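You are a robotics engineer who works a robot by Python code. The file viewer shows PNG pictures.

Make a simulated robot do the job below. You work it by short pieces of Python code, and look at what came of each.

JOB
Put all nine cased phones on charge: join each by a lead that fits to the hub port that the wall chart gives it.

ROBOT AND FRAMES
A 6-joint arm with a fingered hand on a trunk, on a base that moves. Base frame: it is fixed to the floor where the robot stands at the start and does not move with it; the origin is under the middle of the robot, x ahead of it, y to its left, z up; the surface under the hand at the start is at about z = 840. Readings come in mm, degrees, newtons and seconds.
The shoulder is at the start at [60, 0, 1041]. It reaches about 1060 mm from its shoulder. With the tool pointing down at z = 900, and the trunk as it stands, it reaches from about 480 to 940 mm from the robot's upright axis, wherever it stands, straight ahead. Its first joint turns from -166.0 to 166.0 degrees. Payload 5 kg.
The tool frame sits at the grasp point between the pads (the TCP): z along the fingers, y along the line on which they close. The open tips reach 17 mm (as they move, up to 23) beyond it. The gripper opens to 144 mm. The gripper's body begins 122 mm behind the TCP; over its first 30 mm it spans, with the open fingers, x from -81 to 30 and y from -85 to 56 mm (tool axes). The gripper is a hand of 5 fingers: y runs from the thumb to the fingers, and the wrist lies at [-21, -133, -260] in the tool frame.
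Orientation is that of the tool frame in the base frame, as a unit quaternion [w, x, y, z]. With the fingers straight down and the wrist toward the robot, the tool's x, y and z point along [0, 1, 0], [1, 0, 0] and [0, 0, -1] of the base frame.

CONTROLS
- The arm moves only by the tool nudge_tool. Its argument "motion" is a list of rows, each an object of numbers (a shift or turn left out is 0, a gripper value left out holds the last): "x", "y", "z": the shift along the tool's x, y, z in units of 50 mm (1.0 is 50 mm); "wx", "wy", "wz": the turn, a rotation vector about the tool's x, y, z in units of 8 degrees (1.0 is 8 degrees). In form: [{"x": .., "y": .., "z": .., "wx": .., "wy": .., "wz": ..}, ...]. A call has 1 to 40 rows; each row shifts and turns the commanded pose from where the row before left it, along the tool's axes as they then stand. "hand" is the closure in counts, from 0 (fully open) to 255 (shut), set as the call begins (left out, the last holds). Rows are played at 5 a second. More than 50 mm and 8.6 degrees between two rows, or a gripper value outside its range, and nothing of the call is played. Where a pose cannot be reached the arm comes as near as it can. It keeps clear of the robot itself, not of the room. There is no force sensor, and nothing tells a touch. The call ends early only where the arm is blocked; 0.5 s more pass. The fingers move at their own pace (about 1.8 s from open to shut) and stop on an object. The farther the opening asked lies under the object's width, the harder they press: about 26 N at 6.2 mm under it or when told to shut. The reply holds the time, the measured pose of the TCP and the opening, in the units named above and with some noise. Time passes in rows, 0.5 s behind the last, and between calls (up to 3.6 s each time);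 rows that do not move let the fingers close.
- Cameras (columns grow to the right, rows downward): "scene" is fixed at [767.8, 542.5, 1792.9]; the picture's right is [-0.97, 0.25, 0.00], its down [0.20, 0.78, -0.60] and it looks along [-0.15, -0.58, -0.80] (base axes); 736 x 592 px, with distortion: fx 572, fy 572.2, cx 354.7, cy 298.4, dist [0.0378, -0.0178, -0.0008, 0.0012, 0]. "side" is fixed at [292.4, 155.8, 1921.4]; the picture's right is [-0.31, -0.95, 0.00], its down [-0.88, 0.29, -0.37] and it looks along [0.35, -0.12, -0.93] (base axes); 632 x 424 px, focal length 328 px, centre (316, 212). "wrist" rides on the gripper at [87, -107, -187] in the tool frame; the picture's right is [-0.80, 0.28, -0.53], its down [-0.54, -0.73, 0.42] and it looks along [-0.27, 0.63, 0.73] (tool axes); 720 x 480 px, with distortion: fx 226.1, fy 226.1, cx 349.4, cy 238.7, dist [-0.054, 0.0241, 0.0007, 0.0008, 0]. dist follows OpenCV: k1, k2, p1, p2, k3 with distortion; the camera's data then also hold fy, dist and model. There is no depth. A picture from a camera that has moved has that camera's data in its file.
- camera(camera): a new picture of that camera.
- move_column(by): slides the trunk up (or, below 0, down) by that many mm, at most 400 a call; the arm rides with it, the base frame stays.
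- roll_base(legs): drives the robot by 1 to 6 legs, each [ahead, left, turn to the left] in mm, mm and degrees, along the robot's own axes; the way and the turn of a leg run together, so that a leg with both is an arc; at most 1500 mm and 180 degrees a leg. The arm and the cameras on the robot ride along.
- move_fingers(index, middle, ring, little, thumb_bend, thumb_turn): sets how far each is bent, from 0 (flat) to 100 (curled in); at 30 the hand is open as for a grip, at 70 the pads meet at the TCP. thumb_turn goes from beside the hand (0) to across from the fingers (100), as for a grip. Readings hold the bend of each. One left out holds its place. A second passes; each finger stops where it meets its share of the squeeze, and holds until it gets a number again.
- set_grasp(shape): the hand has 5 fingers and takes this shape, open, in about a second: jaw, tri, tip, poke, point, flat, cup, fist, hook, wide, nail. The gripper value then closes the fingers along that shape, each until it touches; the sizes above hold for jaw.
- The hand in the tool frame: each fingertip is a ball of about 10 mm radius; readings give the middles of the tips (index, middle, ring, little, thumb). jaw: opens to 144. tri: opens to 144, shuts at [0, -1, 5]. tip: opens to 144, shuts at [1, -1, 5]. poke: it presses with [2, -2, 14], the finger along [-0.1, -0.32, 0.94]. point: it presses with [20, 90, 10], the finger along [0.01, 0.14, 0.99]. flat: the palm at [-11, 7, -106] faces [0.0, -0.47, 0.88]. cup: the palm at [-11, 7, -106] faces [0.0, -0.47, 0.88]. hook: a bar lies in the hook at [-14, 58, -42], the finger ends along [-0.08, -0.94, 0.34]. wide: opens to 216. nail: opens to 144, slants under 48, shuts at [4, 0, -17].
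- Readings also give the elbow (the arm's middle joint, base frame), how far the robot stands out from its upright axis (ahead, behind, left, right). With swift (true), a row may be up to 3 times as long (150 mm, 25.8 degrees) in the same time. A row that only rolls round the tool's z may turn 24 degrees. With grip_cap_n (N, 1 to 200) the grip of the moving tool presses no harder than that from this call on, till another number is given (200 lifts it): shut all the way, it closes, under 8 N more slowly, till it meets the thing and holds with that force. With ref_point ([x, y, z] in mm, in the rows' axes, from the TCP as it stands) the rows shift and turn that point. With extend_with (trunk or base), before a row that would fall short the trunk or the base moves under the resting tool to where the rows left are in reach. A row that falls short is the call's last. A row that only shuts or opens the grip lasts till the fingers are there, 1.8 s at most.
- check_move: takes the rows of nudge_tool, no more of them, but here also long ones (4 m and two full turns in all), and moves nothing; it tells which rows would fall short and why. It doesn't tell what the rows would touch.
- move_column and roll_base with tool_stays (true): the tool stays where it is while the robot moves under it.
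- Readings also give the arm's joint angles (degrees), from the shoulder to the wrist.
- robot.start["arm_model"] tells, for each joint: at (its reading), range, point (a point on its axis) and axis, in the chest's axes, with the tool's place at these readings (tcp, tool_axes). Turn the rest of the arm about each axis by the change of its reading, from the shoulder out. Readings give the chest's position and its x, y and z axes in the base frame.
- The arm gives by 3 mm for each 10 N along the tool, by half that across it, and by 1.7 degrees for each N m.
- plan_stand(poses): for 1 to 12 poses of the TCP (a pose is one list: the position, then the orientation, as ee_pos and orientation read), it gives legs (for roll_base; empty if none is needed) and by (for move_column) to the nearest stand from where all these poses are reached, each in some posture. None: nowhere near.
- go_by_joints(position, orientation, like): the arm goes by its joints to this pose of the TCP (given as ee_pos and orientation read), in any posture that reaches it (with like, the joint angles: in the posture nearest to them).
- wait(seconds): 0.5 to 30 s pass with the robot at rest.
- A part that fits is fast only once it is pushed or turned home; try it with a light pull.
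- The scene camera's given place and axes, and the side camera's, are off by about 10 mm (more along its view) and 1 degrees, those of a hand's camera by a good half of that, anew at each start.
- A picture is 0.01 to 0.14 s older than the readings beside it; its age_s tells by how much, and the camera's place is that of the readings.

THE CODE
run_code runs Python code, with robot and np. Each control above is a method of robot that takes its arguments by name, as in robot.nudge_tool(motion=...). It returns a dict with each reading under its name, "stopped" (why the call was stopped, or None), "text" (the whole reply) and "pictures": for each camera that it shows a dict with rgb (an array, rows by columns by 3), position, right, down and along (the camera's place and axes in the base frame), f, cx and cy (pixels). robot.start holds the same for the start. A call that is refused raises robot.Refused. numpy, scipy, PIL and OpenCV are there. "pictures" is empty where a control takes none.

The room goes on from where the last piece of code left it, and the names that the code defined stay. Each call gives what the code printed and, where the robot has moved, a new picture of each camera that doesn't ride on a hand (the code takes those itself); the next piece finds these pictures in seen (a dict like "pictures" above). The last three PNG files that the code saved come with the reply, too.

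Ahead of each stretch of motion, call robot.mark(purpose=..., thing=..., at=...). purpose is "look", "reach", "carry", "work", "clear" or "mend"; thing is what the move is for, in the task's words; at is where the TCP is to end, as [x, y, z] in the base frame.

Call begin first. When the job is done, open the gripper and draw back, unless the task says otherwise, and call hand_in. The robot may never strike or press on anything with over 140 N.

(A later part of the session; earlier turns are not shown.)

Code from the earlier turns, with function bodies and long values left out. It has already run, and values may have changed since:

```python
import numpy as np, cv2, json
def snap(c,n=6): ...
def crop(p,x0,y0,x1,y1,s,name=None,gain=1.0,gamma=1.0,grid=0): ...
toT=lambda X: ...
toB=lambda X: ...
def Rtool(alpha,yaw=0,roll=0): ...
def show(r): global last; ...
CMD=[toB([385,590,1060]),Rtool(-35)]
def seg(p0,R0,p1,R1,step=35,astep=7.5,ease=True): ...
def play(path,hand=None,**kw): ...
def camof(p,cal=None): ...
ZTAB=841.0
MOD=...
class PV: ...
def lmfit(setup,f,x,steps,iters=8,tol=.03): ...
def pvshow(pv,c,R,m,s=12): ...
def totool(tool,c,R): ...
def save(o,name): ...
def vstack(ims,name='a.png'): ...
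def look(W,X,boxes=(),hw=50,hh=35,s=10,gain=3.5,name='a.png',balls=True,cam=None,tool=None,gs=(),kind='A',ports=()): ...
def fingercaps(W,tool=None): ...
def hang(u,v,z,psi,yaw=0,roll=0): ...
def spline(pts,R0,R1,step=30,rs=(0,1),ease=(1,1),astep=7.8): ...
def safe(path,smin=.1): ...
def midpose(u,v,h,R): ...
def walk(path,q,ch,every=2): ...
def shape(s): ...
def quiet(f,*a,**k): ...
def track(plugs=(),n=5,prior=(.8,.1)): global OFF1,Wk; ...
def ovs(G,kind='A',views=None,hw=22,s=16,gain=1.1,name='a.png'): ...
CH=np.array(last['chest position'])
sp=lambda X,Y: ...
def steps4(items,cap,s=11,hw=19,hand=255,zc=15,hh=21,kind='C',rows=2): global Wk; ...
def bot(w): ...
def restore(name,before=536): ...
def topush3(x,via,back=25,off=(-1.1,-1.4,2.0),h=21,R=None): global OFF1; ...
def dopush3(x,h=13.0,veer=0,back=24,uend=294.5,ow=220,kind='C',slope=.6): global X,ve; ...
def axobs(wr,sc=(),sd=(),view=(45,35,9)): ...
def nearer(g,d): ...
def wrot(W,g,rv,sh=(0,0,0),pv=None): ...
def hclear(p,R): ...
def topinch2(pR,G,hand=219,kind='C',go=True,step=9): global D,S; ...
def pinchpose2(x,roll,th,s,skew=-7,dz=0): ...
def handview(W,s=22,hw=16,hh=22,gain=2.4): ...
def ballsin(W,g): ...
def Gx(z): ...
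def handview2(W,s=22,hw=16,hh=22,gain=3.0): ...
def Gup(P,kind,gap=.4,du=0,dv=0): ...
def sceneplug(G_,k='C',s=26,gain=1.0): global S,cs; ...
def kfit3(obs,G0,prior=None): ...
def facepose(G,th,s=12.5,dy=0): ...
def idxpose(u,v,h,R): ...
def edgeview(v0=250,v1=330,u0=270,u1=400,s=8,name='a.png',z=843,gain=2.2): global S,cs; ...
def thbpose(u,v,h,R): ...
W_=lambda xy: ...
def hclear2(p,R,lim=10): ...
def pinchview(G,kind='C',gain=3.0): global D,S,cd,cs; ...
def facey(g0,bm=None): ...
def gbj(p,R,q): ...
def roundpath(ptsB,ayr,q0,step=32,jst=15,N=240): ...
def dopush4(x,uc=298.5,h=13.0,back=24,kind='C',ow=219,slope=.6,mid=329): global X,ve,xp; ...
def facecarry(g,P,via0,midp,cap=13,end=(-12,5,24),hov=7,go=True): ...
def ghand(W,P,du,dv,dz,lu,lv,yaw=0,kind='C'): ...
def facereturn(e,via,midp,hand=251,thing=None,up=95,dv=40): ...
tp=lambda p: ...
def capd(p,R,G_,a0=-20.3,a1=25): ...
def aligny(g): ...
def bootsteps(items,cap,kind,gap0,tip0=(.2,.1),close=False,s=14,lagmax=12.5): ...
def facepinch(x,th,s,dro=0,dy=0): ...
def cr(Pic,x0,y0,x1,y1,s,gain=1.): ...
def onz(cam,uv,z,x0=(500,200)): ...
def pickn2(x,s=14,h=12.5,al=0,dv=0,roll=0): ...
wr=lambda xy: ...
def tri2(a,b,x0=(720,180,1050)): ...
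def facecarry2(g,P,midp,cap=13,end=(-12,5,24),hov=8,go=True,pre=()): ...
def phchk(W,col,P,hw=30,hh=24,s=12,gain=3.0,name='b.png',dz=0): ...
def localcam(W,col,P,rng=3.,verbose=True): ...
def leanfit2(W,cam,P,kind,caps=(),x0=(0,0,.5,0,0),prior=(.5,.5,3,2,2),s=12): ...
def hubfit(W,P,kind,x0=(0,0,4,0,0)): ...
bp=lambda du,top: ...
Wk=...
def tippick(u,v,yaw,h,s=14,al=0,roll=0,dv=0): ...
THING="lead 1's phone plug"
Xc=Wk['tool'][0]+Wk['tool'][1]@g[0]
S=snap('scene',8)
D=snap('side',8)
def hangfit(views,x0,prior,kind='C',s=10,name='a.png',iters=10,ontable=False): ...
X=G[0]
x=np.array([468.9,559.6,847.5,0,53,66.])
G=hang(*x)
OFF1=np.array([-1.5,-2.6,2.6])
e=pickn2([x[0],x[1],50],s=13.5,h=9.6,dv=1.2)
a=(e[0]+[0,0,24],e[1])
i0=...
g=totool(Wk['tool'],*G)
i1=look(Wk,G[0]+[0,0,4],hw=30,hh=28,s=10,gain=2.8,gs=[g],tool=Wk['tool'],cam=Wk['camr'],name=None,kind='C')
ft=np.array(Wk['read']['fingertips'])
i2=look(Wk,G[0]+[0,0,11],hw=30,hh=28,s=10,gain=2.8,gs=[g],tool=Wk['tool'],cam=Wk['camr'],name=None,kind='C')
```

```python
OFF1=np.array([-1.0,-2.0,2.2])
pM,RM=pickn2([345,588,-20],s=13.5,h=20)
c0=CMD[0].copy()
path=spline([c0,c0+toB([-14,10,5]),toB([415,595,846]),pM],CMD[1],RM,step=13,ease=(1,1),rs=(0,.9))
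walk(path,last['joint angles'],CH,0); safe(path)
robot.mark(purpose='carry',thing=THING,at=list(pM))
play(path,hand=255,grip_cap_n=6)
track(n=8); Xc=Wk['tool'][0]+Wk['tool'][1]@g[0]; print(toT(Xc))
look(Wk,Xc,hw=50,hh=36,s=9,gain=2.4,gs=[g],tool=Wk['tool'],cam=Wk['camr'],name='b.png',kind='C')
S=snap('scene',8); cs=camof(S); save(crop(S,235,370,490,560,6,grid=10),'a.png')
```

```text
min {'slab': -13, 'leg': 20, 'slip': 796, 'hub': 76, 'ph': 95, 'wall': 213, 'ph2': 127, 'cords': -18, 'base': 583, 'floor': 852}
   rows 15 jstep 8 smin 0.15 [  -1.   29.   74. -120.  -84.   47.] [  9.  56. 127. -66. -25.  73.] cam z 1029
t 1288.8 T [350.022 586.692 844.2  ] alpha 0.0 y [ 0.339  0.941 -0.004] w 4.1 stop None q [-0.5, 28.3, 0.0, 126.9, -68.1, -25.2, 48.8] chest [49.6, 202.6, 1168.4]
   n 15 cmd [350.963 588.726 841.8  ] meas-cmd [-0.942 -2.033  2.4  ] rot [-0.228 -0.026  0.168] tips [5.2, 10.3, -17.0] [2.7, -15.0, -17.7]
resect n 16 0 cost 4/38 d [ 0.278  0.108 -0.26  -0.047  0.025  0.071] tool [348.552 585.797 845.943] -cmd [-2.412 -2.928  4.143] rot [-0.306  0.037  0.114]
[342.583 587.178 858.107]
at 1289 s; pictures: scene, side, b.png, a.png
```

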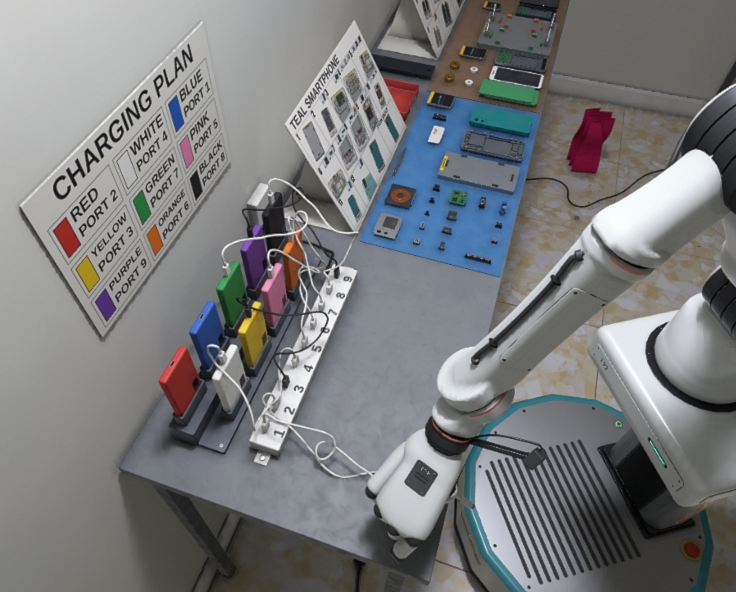

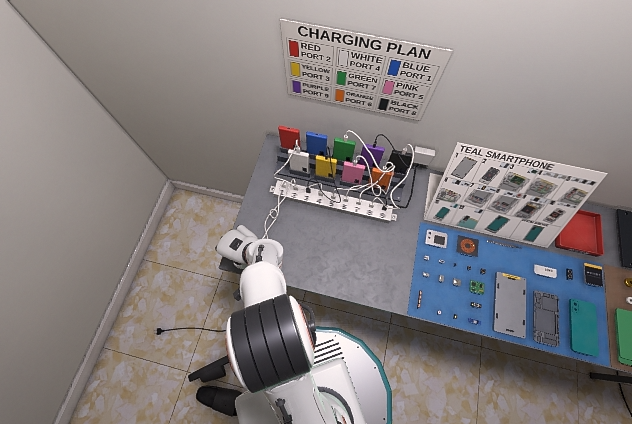

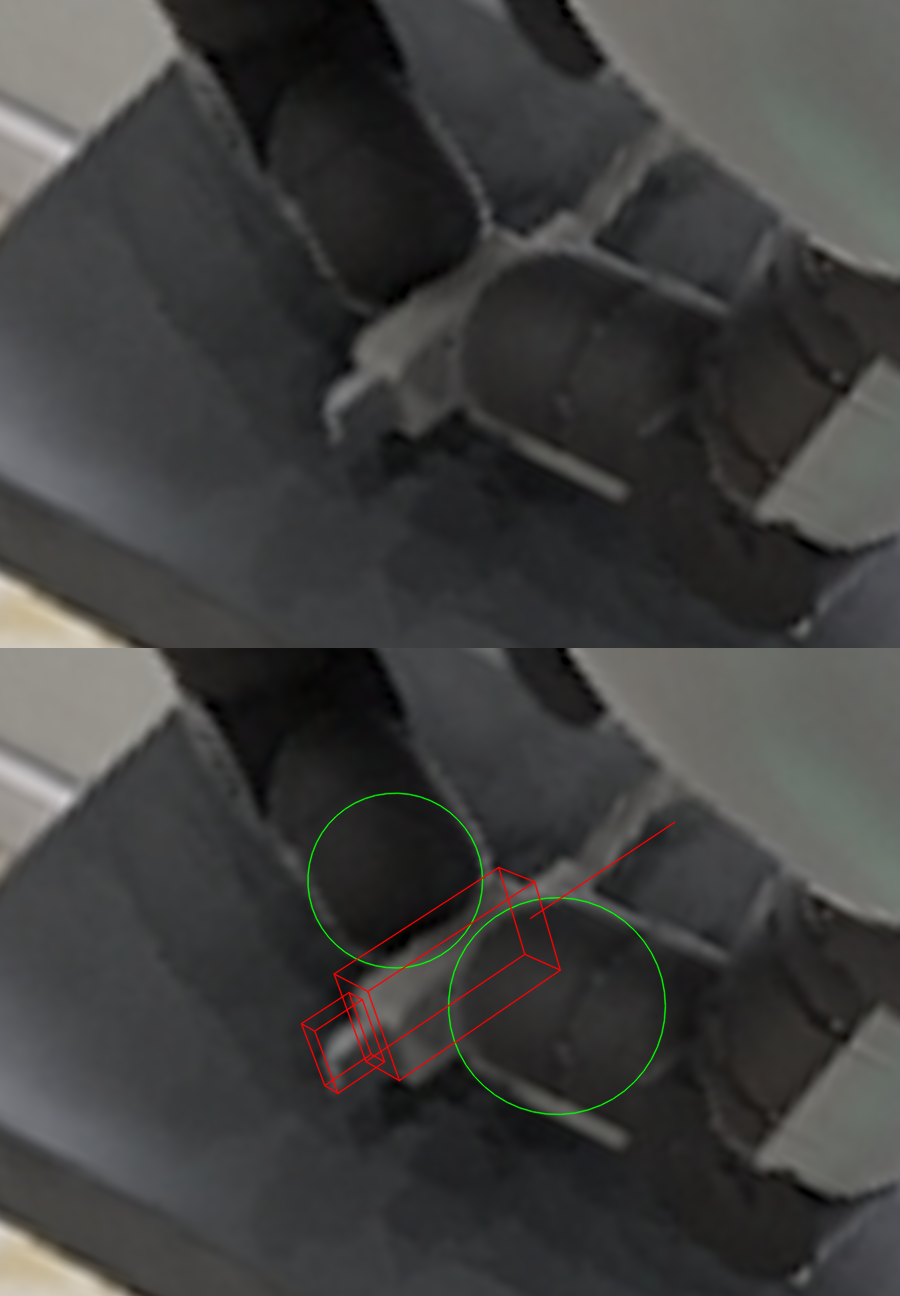

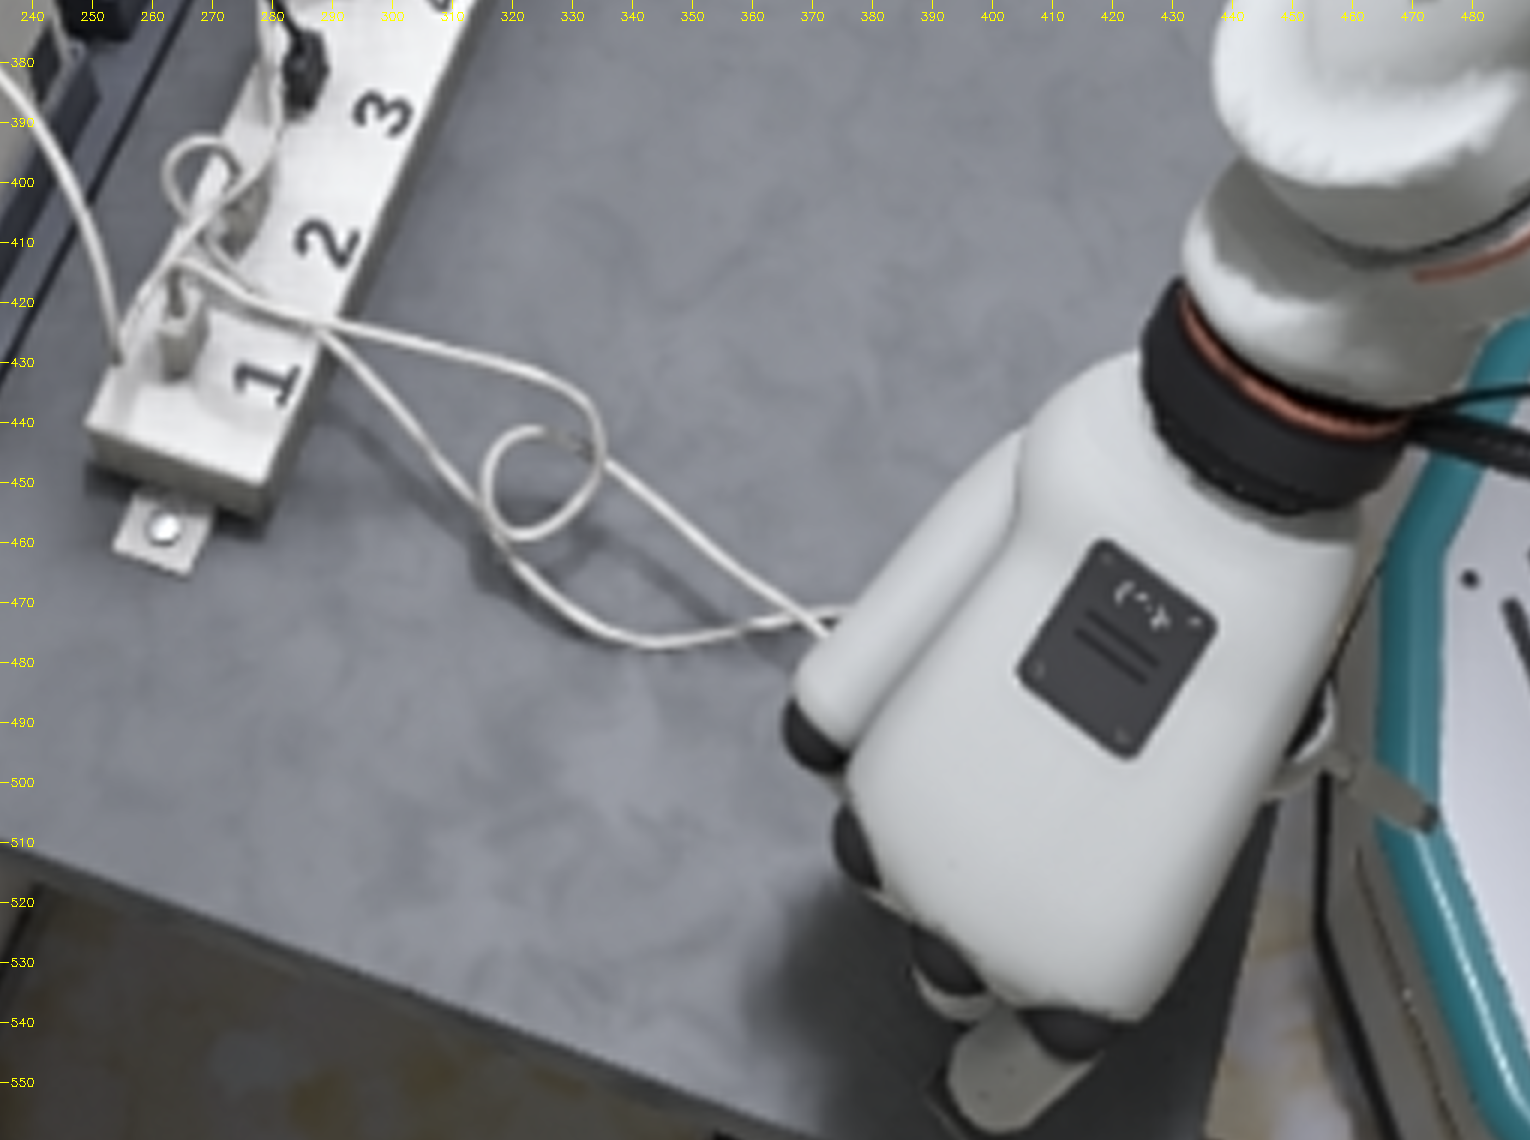

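```python
pE,RE=pickn2([286,578,-8],s=13.5,h=7)
c0=CMD[0].copy()
path=spline([c0,c0+toB([-28,-2,0]),pE+toB([10,0,9]),pE],CMD[1],RE,step=8,ease=(1,1))
walk(path,last['joint angles'],CH,0); safe(path)
robot.mark(purpose='carry',thing=THING,at=list(pE))
play(path,hand=255,grip_cap_n=6)
track(n=8); Xc=Wk['tool'][0]+Wk['tool'][1]@g[0]; print(toT(Xc))
look(Wk,Xc,hw=50,hh=36,s=9,gain=2.2,gs=[g],tool=Wk['tool'],cam=Wk['camr'],name='b.png',kind='C')
S=snap('scene',8); cs=camof(S); save(crop(S,235,370,490,580,6,grid=10),'a.png')
```

```text
min {'slab': -14, 'leg': 20, 'slip': 760, 'hub': 172, 'ph': 275, 'wall': 416, 'ph2': 318, 'cords': 99, 'base': 551, 'floor': 837}
   rows 11 jstep 1 smin 0.15 [ -2.  28. 127. -69. -32.  41.] [ -1.  29. 131. -67. -26.  48.] cam z 1014
t 1291.4 T [291.25  579.055 828.9  ] alpha -0.1 y [ 0.136  0.991 -0.003] w 4.1 stop None q [-1.5, 28.3, 0.0, 131.6, -68.8, -31.7, 42.0] chest [49.6, 202.7, 1168.4]
   n 11 cmd [293.532 580.714 826.857] meas-cmd [-2.282 -1.659  2.043] rot [-0.137  0.087  0.178] tips [5.2, 10.3, -17.0] [2.7, -15.0, -17.7]
resect n 19 0 cost 3/44 d [-0.052 -0.145 -0.436  0.052 -0.06   0.071] tool [291.391 578.267 829.709] -cmd [-2.141 -2.447  2.852] rot [-0.085  0.171  0.152]
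[285.307 578.326 841.895]
at 1291 s; pictures: scene, side, b.png, a.png
```

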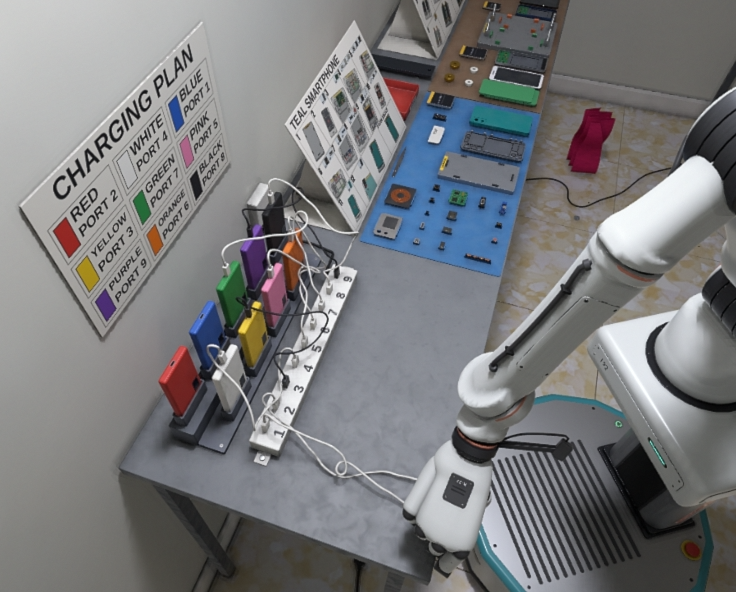

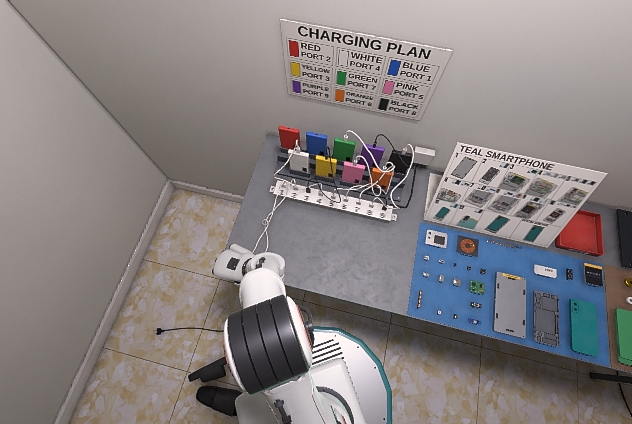

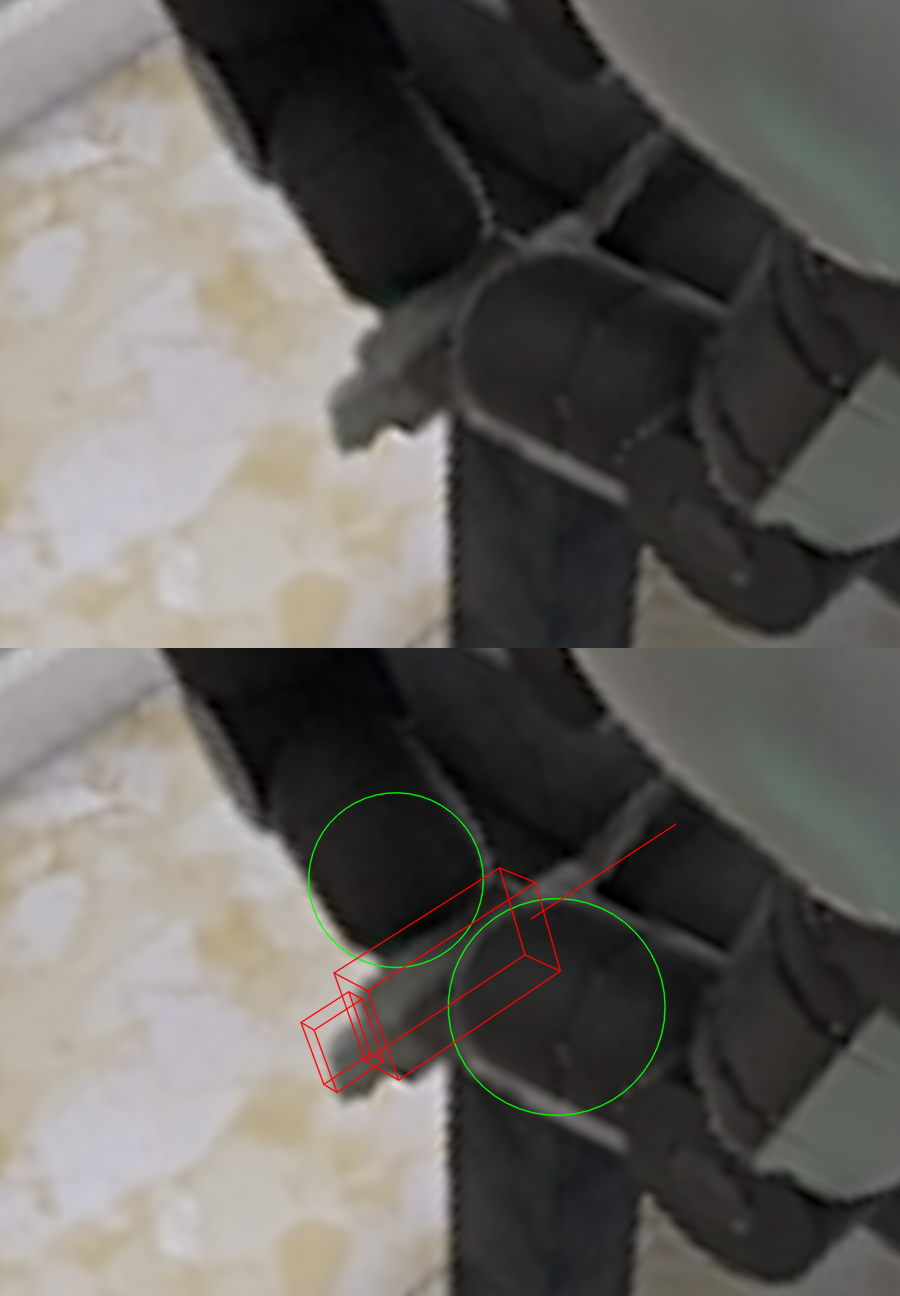

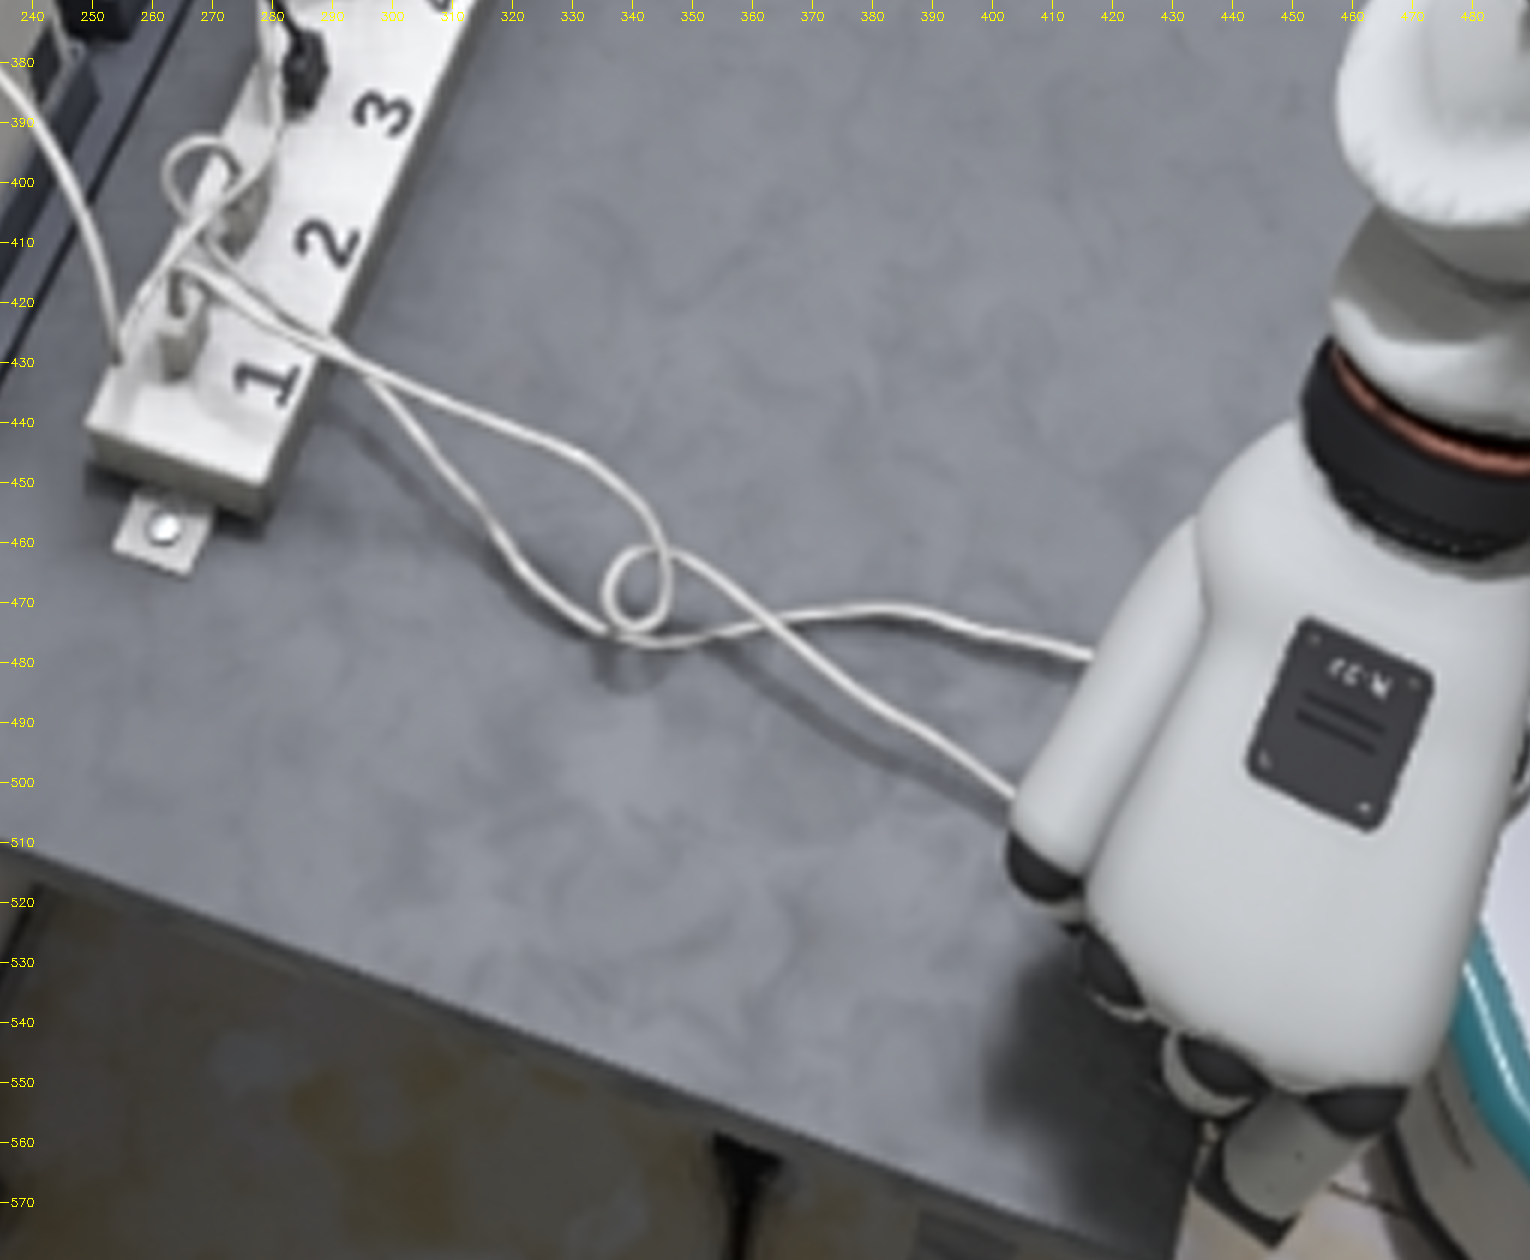

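```python
c0=CMD[0].copy(); ims=[]
robot.mark(purpose='work',thing=THING,at=list(c0+toB([-36,2,3])))
for d in ((-18,1,2),(-36,2,3)):
    quiet(play,safe(seg(CMD[0],CMD[1],c0+toB(d),CMD[1],step=6)),hand=255,grip_cap_n=6)
    S=snap('scene',6); cs=camof(S); ims.append(crop(S,245,395,470,545,4)); ft=np.array(last['fingertips']); print(d,np.linalg.norm(ft[0]-ft[4]),toT(np.array(last['ee_pos'])-CMD[0]).round(1))
track(n=8); Xc=Wk['tool'][0]+Wk['tool'][1]@g[0]; print(toT(Xc))
look(Wk,Xc,hw=50,hh=36,s=7,gain=2.0,gs=[g],tool=Wk['tool'],cam=Wk['camr'],name='b.png',kind='C')
save(np.hstack(ims),'a.png')
```

```text
rows 4 jstep 2 smin 0.18 [ -3.  27. 132. -67. -31.  39.] [ -2.  29. 134. -64. -31.  41.] cam z 1014
(-18, 1, 2) 25.432852769597044 [-2.1 -2.2  0.9]
   rows 4 jstep 1 smin 0.18 [ -5.  26. 134. -63. -31.  36.] [ -4.  27. 136. -60. -31.  38.] cam z 1016
(-36, 2, 3) 25.432852769597044 [-3.  -3.1  2.3]
resect n 19 0 cost 5/44 d [-0.025  0.164 -0.38  -0.053 -0.03  -0.   ] tool [254.86  579.143 832.963] -cmd [-2.672 -3.571  3.106] rot [-0.052  0.139  0.114]
[248.77  579.199 845.145]
at 1294 s; pictures: scene, side, b.png, a.png
```

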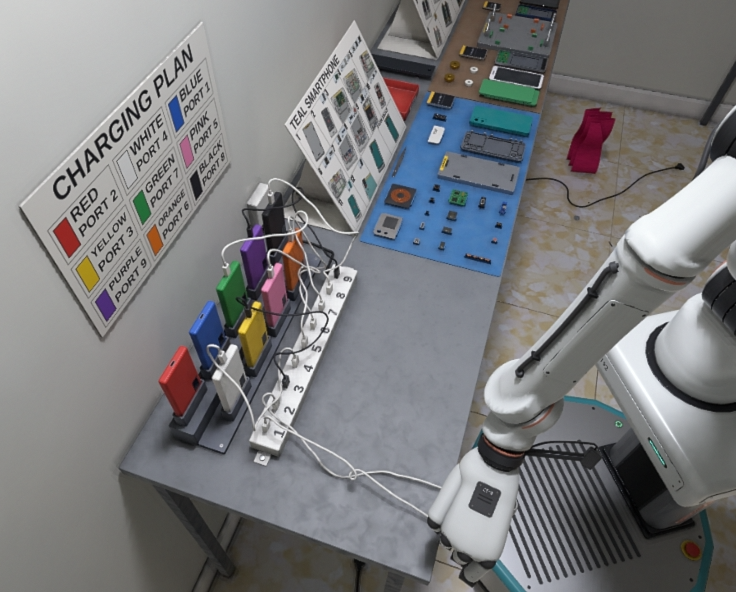

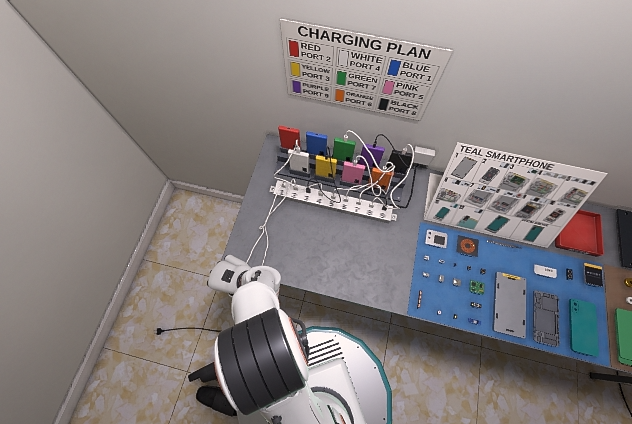

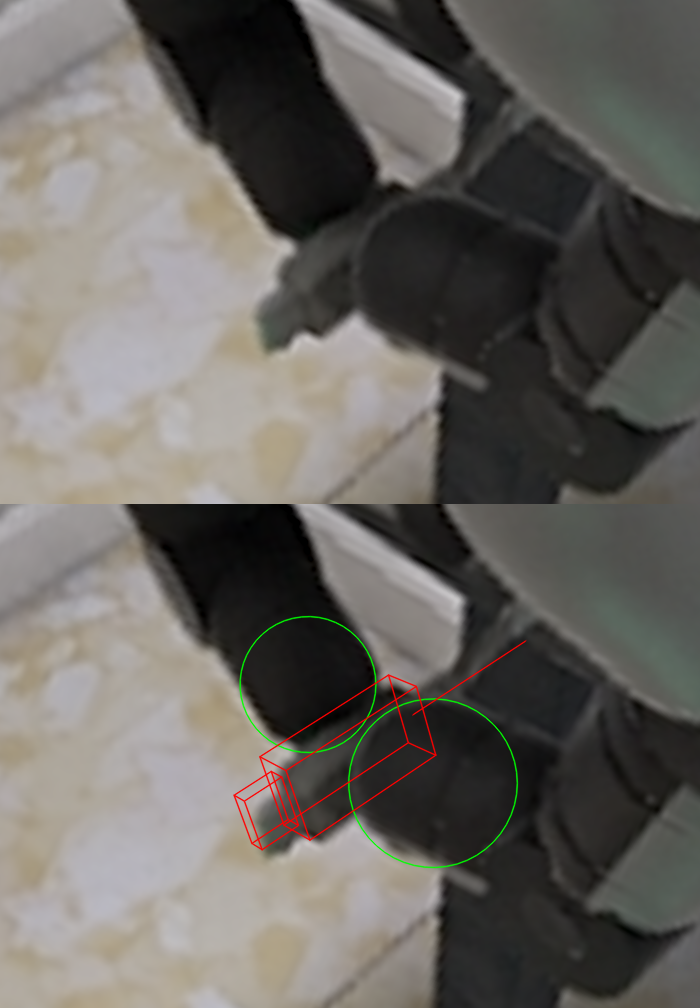

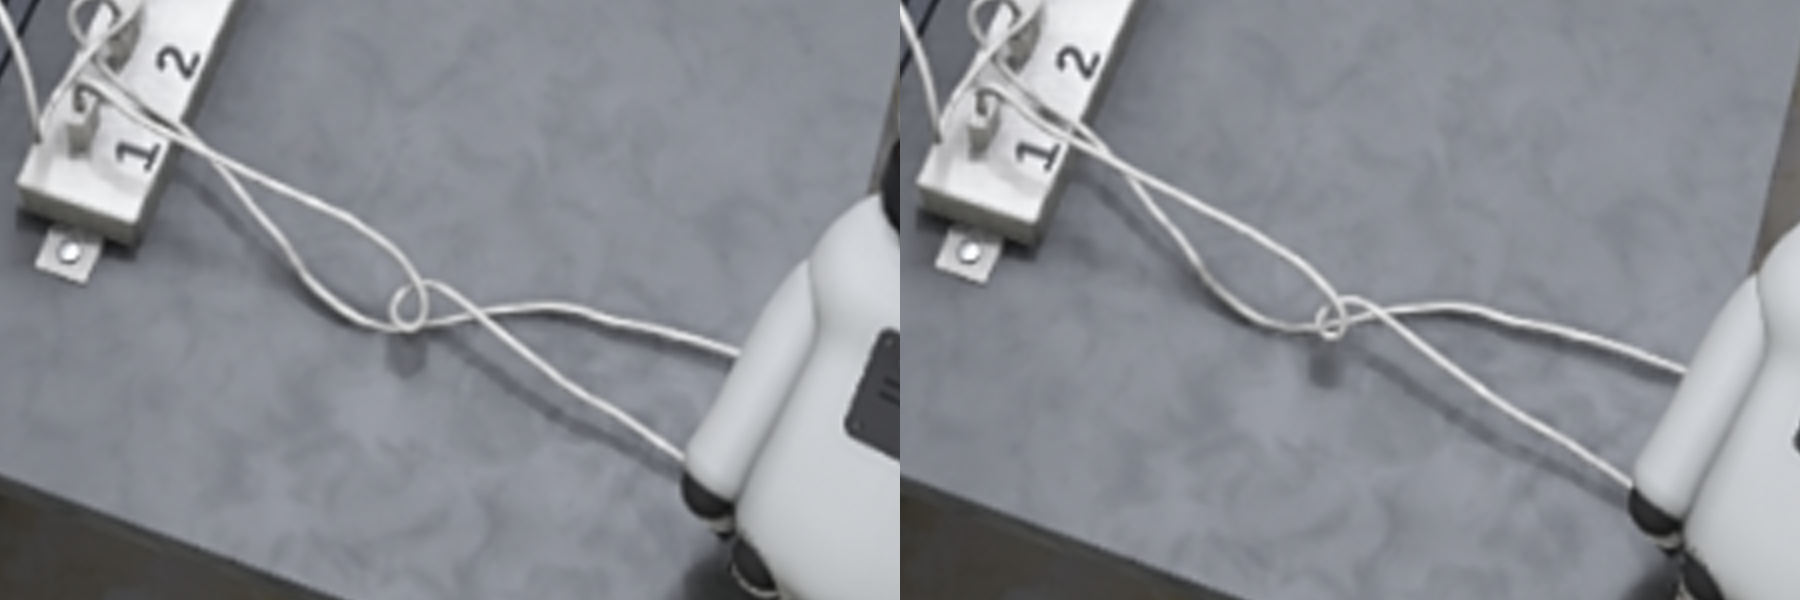

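```python
OFF1=np.array([-1.4,-2.6,2.6])
pE,RE=pickn2([286,578,-4],s=13.5,h=3)
robot.mark(purpose='carry',thing=THING,at=list(pE))
play(safe(seg(CMD[0],CMD[1],pE,RE,step=8)),hand=255,grip_cap_n=6)
track(n=8); Xc=Wk['tool'][0]+Wk['tool'][1]@g[0]; print(toT(Xc))
look(Wk,Xc,hw=50,hh=36,s=7,gain=2.0,gs=[g],tool=Wk['tool'],cam=Wk['camr'],name='b.png',kind='C')
S=snap('scene',8); cs=camof(S); save(crop(S,235,385,470,560,6,grid=10),'a.png')
```

```text
rows 6 jstep 3 smin 0.18 [ -5.  27. 130. -73. -33.  37.] [ -1.  30. 135. -62. -31.  43.] cam z 1011
t 1295.5 T [289.62  579.549 826.5  ] alpha 0.3 y [ 0.069  0.998 -0.001] w 4.0 stop None q [-1.1, 29.1, 0.0, 130.6, -72.8, -33.1, 42.7] chest [49.5, 202.7, 1168.4]
   n 6 cmd [292.522 580.743 824.4  ] meas-cmd [-2.902 -1.194  2.1  ] rot [-0.054 -0.25   0.055] tips [5.2, 10.3, -17.0] [2.7, -15.0, -17.7]
resect n 19 0 cost 4/44 d [ 0.057 -0.071 -0.63   0.01  -0.041  0.161] tool [290.303 577.626 826.665] -cmd [-2.219 -3.117  2.265] rot [-0.094 -0.191 -0.067]
[284.154 577.284 838.813]
at 1296 s; pictures: scene, side, b.png, a.png
```

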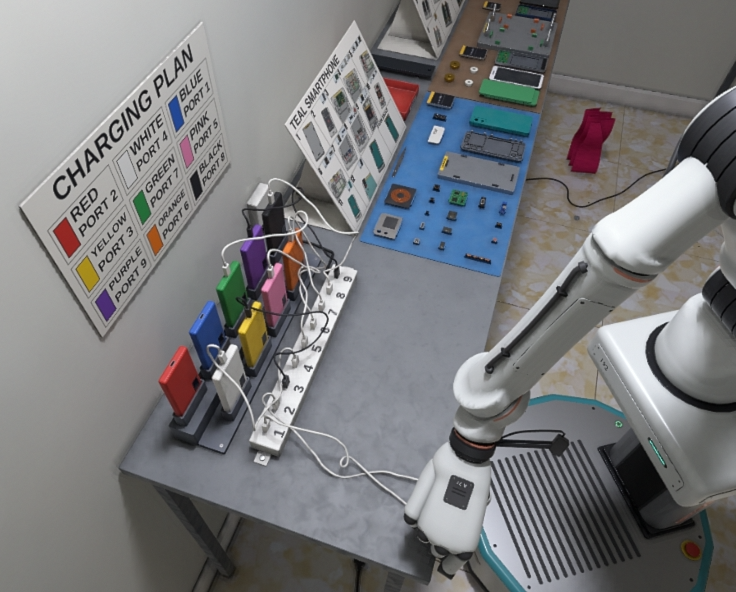

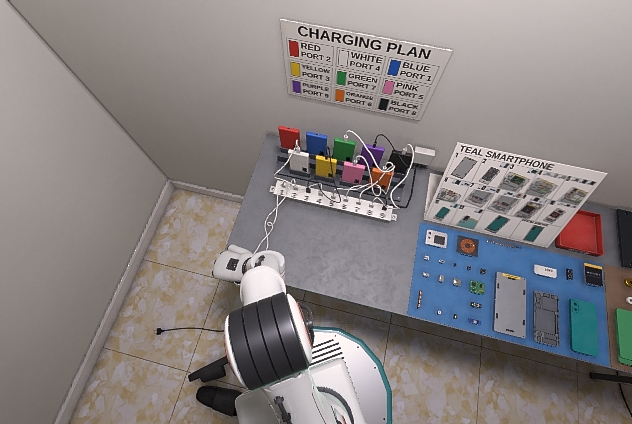

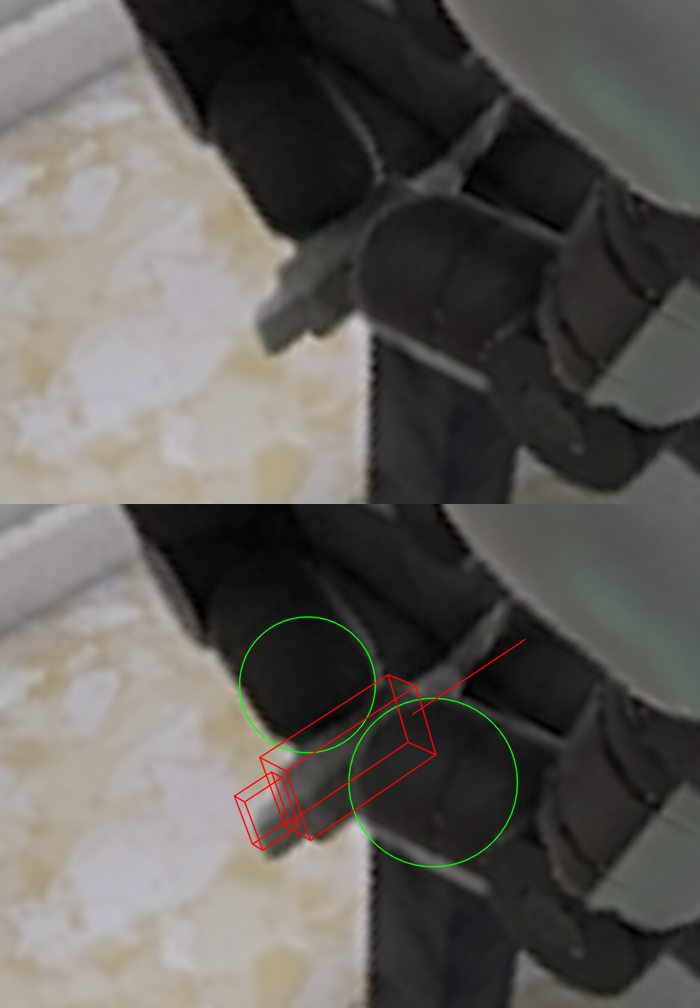

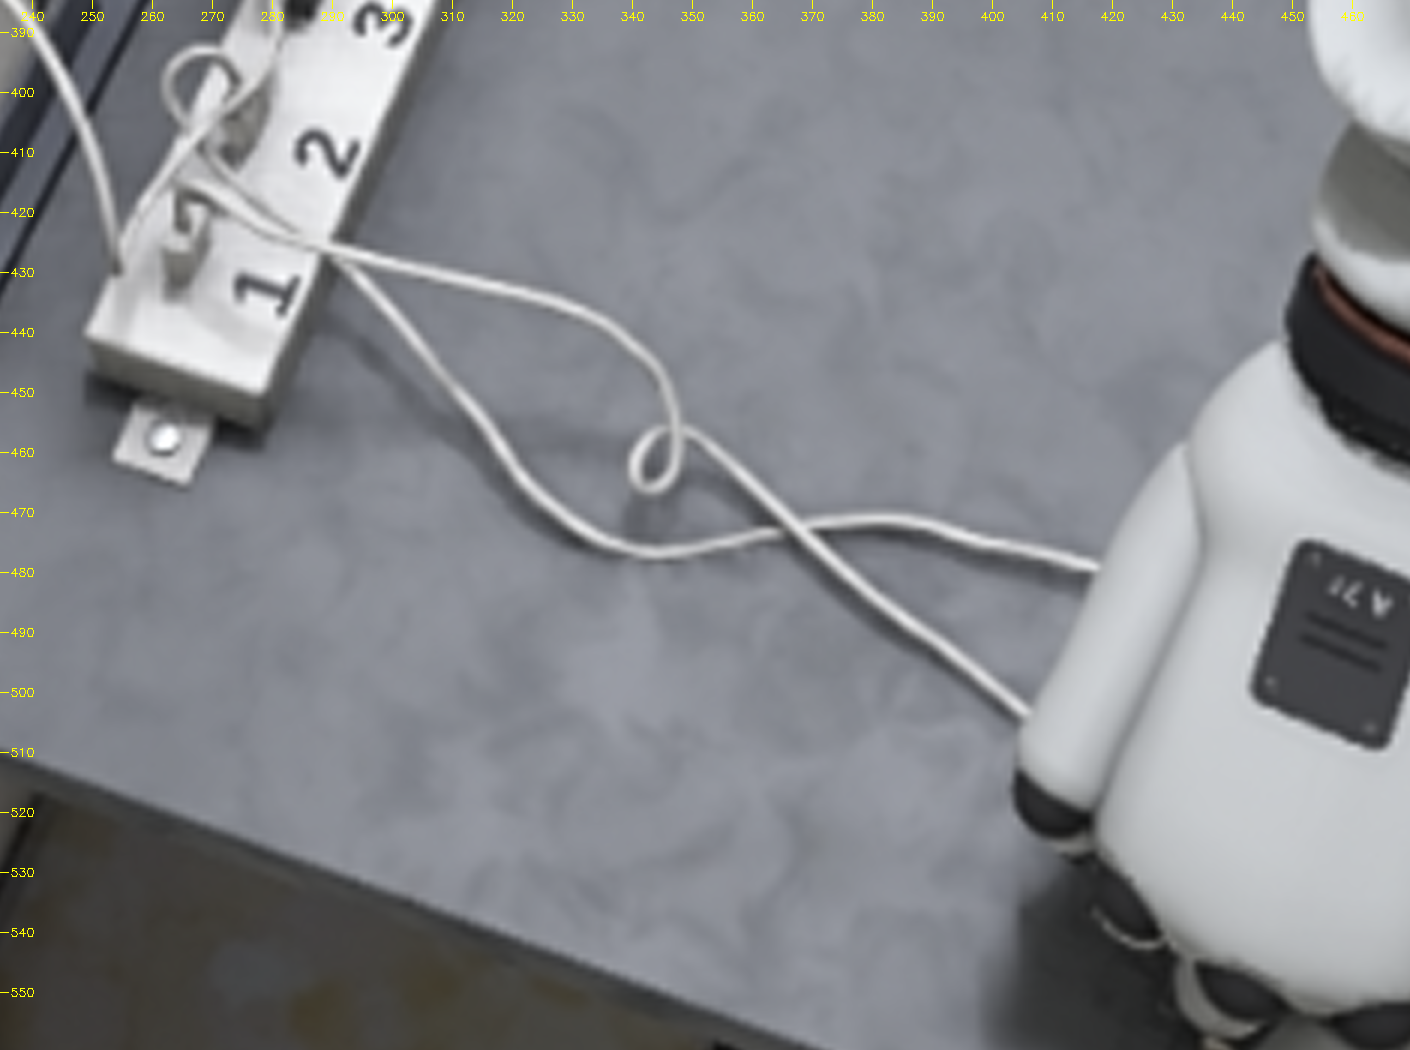

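```python
robot.mark(purpose='clear',thing=THING,at=list(CMD[0]+[0,0,40]))
play([tuple(CMD)],hand=216,grip_cap_n=8)
ve=578; R1=Rtool(-16,3,0); e=midpose(300,ve,26,R1)
path=spline([CMD[0],CMD[0]+toB([0,0,16]),e[0]],CMD[1],R1,step=14,rs=(.2,1))
play(safe(path),hand=216)
robot.mark(purpose='reach',thing=THING,at=list(e[0]))
shape('tip')
track(n=12); S=snap('scene',12); cs=camof(S); D=snap('side',10); cd=camof(D)
G=hang(287,578,835,25,0,70); X=G[0]
ovs(G,'C')
look(Wk,X,hw=40,hh=32,s=11,gain=1.6,gs=[totool(Wk['tool'],*G)],tool=Wk['tool'],cam=Wk['camr'],name='b.png',kind='C')
```

```text
t 1297.3 T [289.704 579.603 826.3  ] alpha 0.3 y [ 0.073  0.997 -0.003] w 22.1 stop None q [-1.1, 29.1, 0.0, 130.6, -72.8, -33.1, 42.7] chest [49.6, 202.7, 1168.4]
   n 1 cmd [292.522 580.743 824.4  ] meas-cmd [-2.818 -1.14   1.9  ] rot [-0.165 -0.279 -0.199] tips [4.1, 20.8, -15.9] [2.0, -23.3, -16.7]
   rows 5 jstep 15 smin 0.19 [  -1.   28.  115. -105.  -55.   45.] [  5.  34. 130. -75. -33.  86.] cam z 1018
t 1298.7 T [303.192 580.108 869.9  ] alpha -16.1 y [-0.057  0.998 -0.002] w 22.1 stop None q [5.0, 33.1, 0.0, 115.1, -105.0, -55.2, 86.0] chest [50.0, 202.4, 1168.4]
   n 5 cmd [303.968 582.21  869.211] meas-cmd [-0.776 -2.102  0.689] rot [-0.113  0.143  0.286] tips [4.1, 20.8, -15.9] [2.0, -23.3, -16.7]
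t 1299.6 T [303.454 580.992 871.3  ] alpha -16.1 y [-0.055  0.998 -0.002] w 132.9 stop None q [4.9, 33.1, 0.0, 115.1, -104.8, -55.1, 86.0] chest [49.8, 202.5, 1168.4]
resect n 18 0 cost 6/42 d [-0.089  0.111 -0.097 -0.052 -0.028 -0.024] tool [302.585 579.685 872.17 ] -cmd [-1.383 -2.524  2.96 ] rot [-0.148  0.223  0.078]
at 1300 s; pictures: scene, side, a.png, b.png
```

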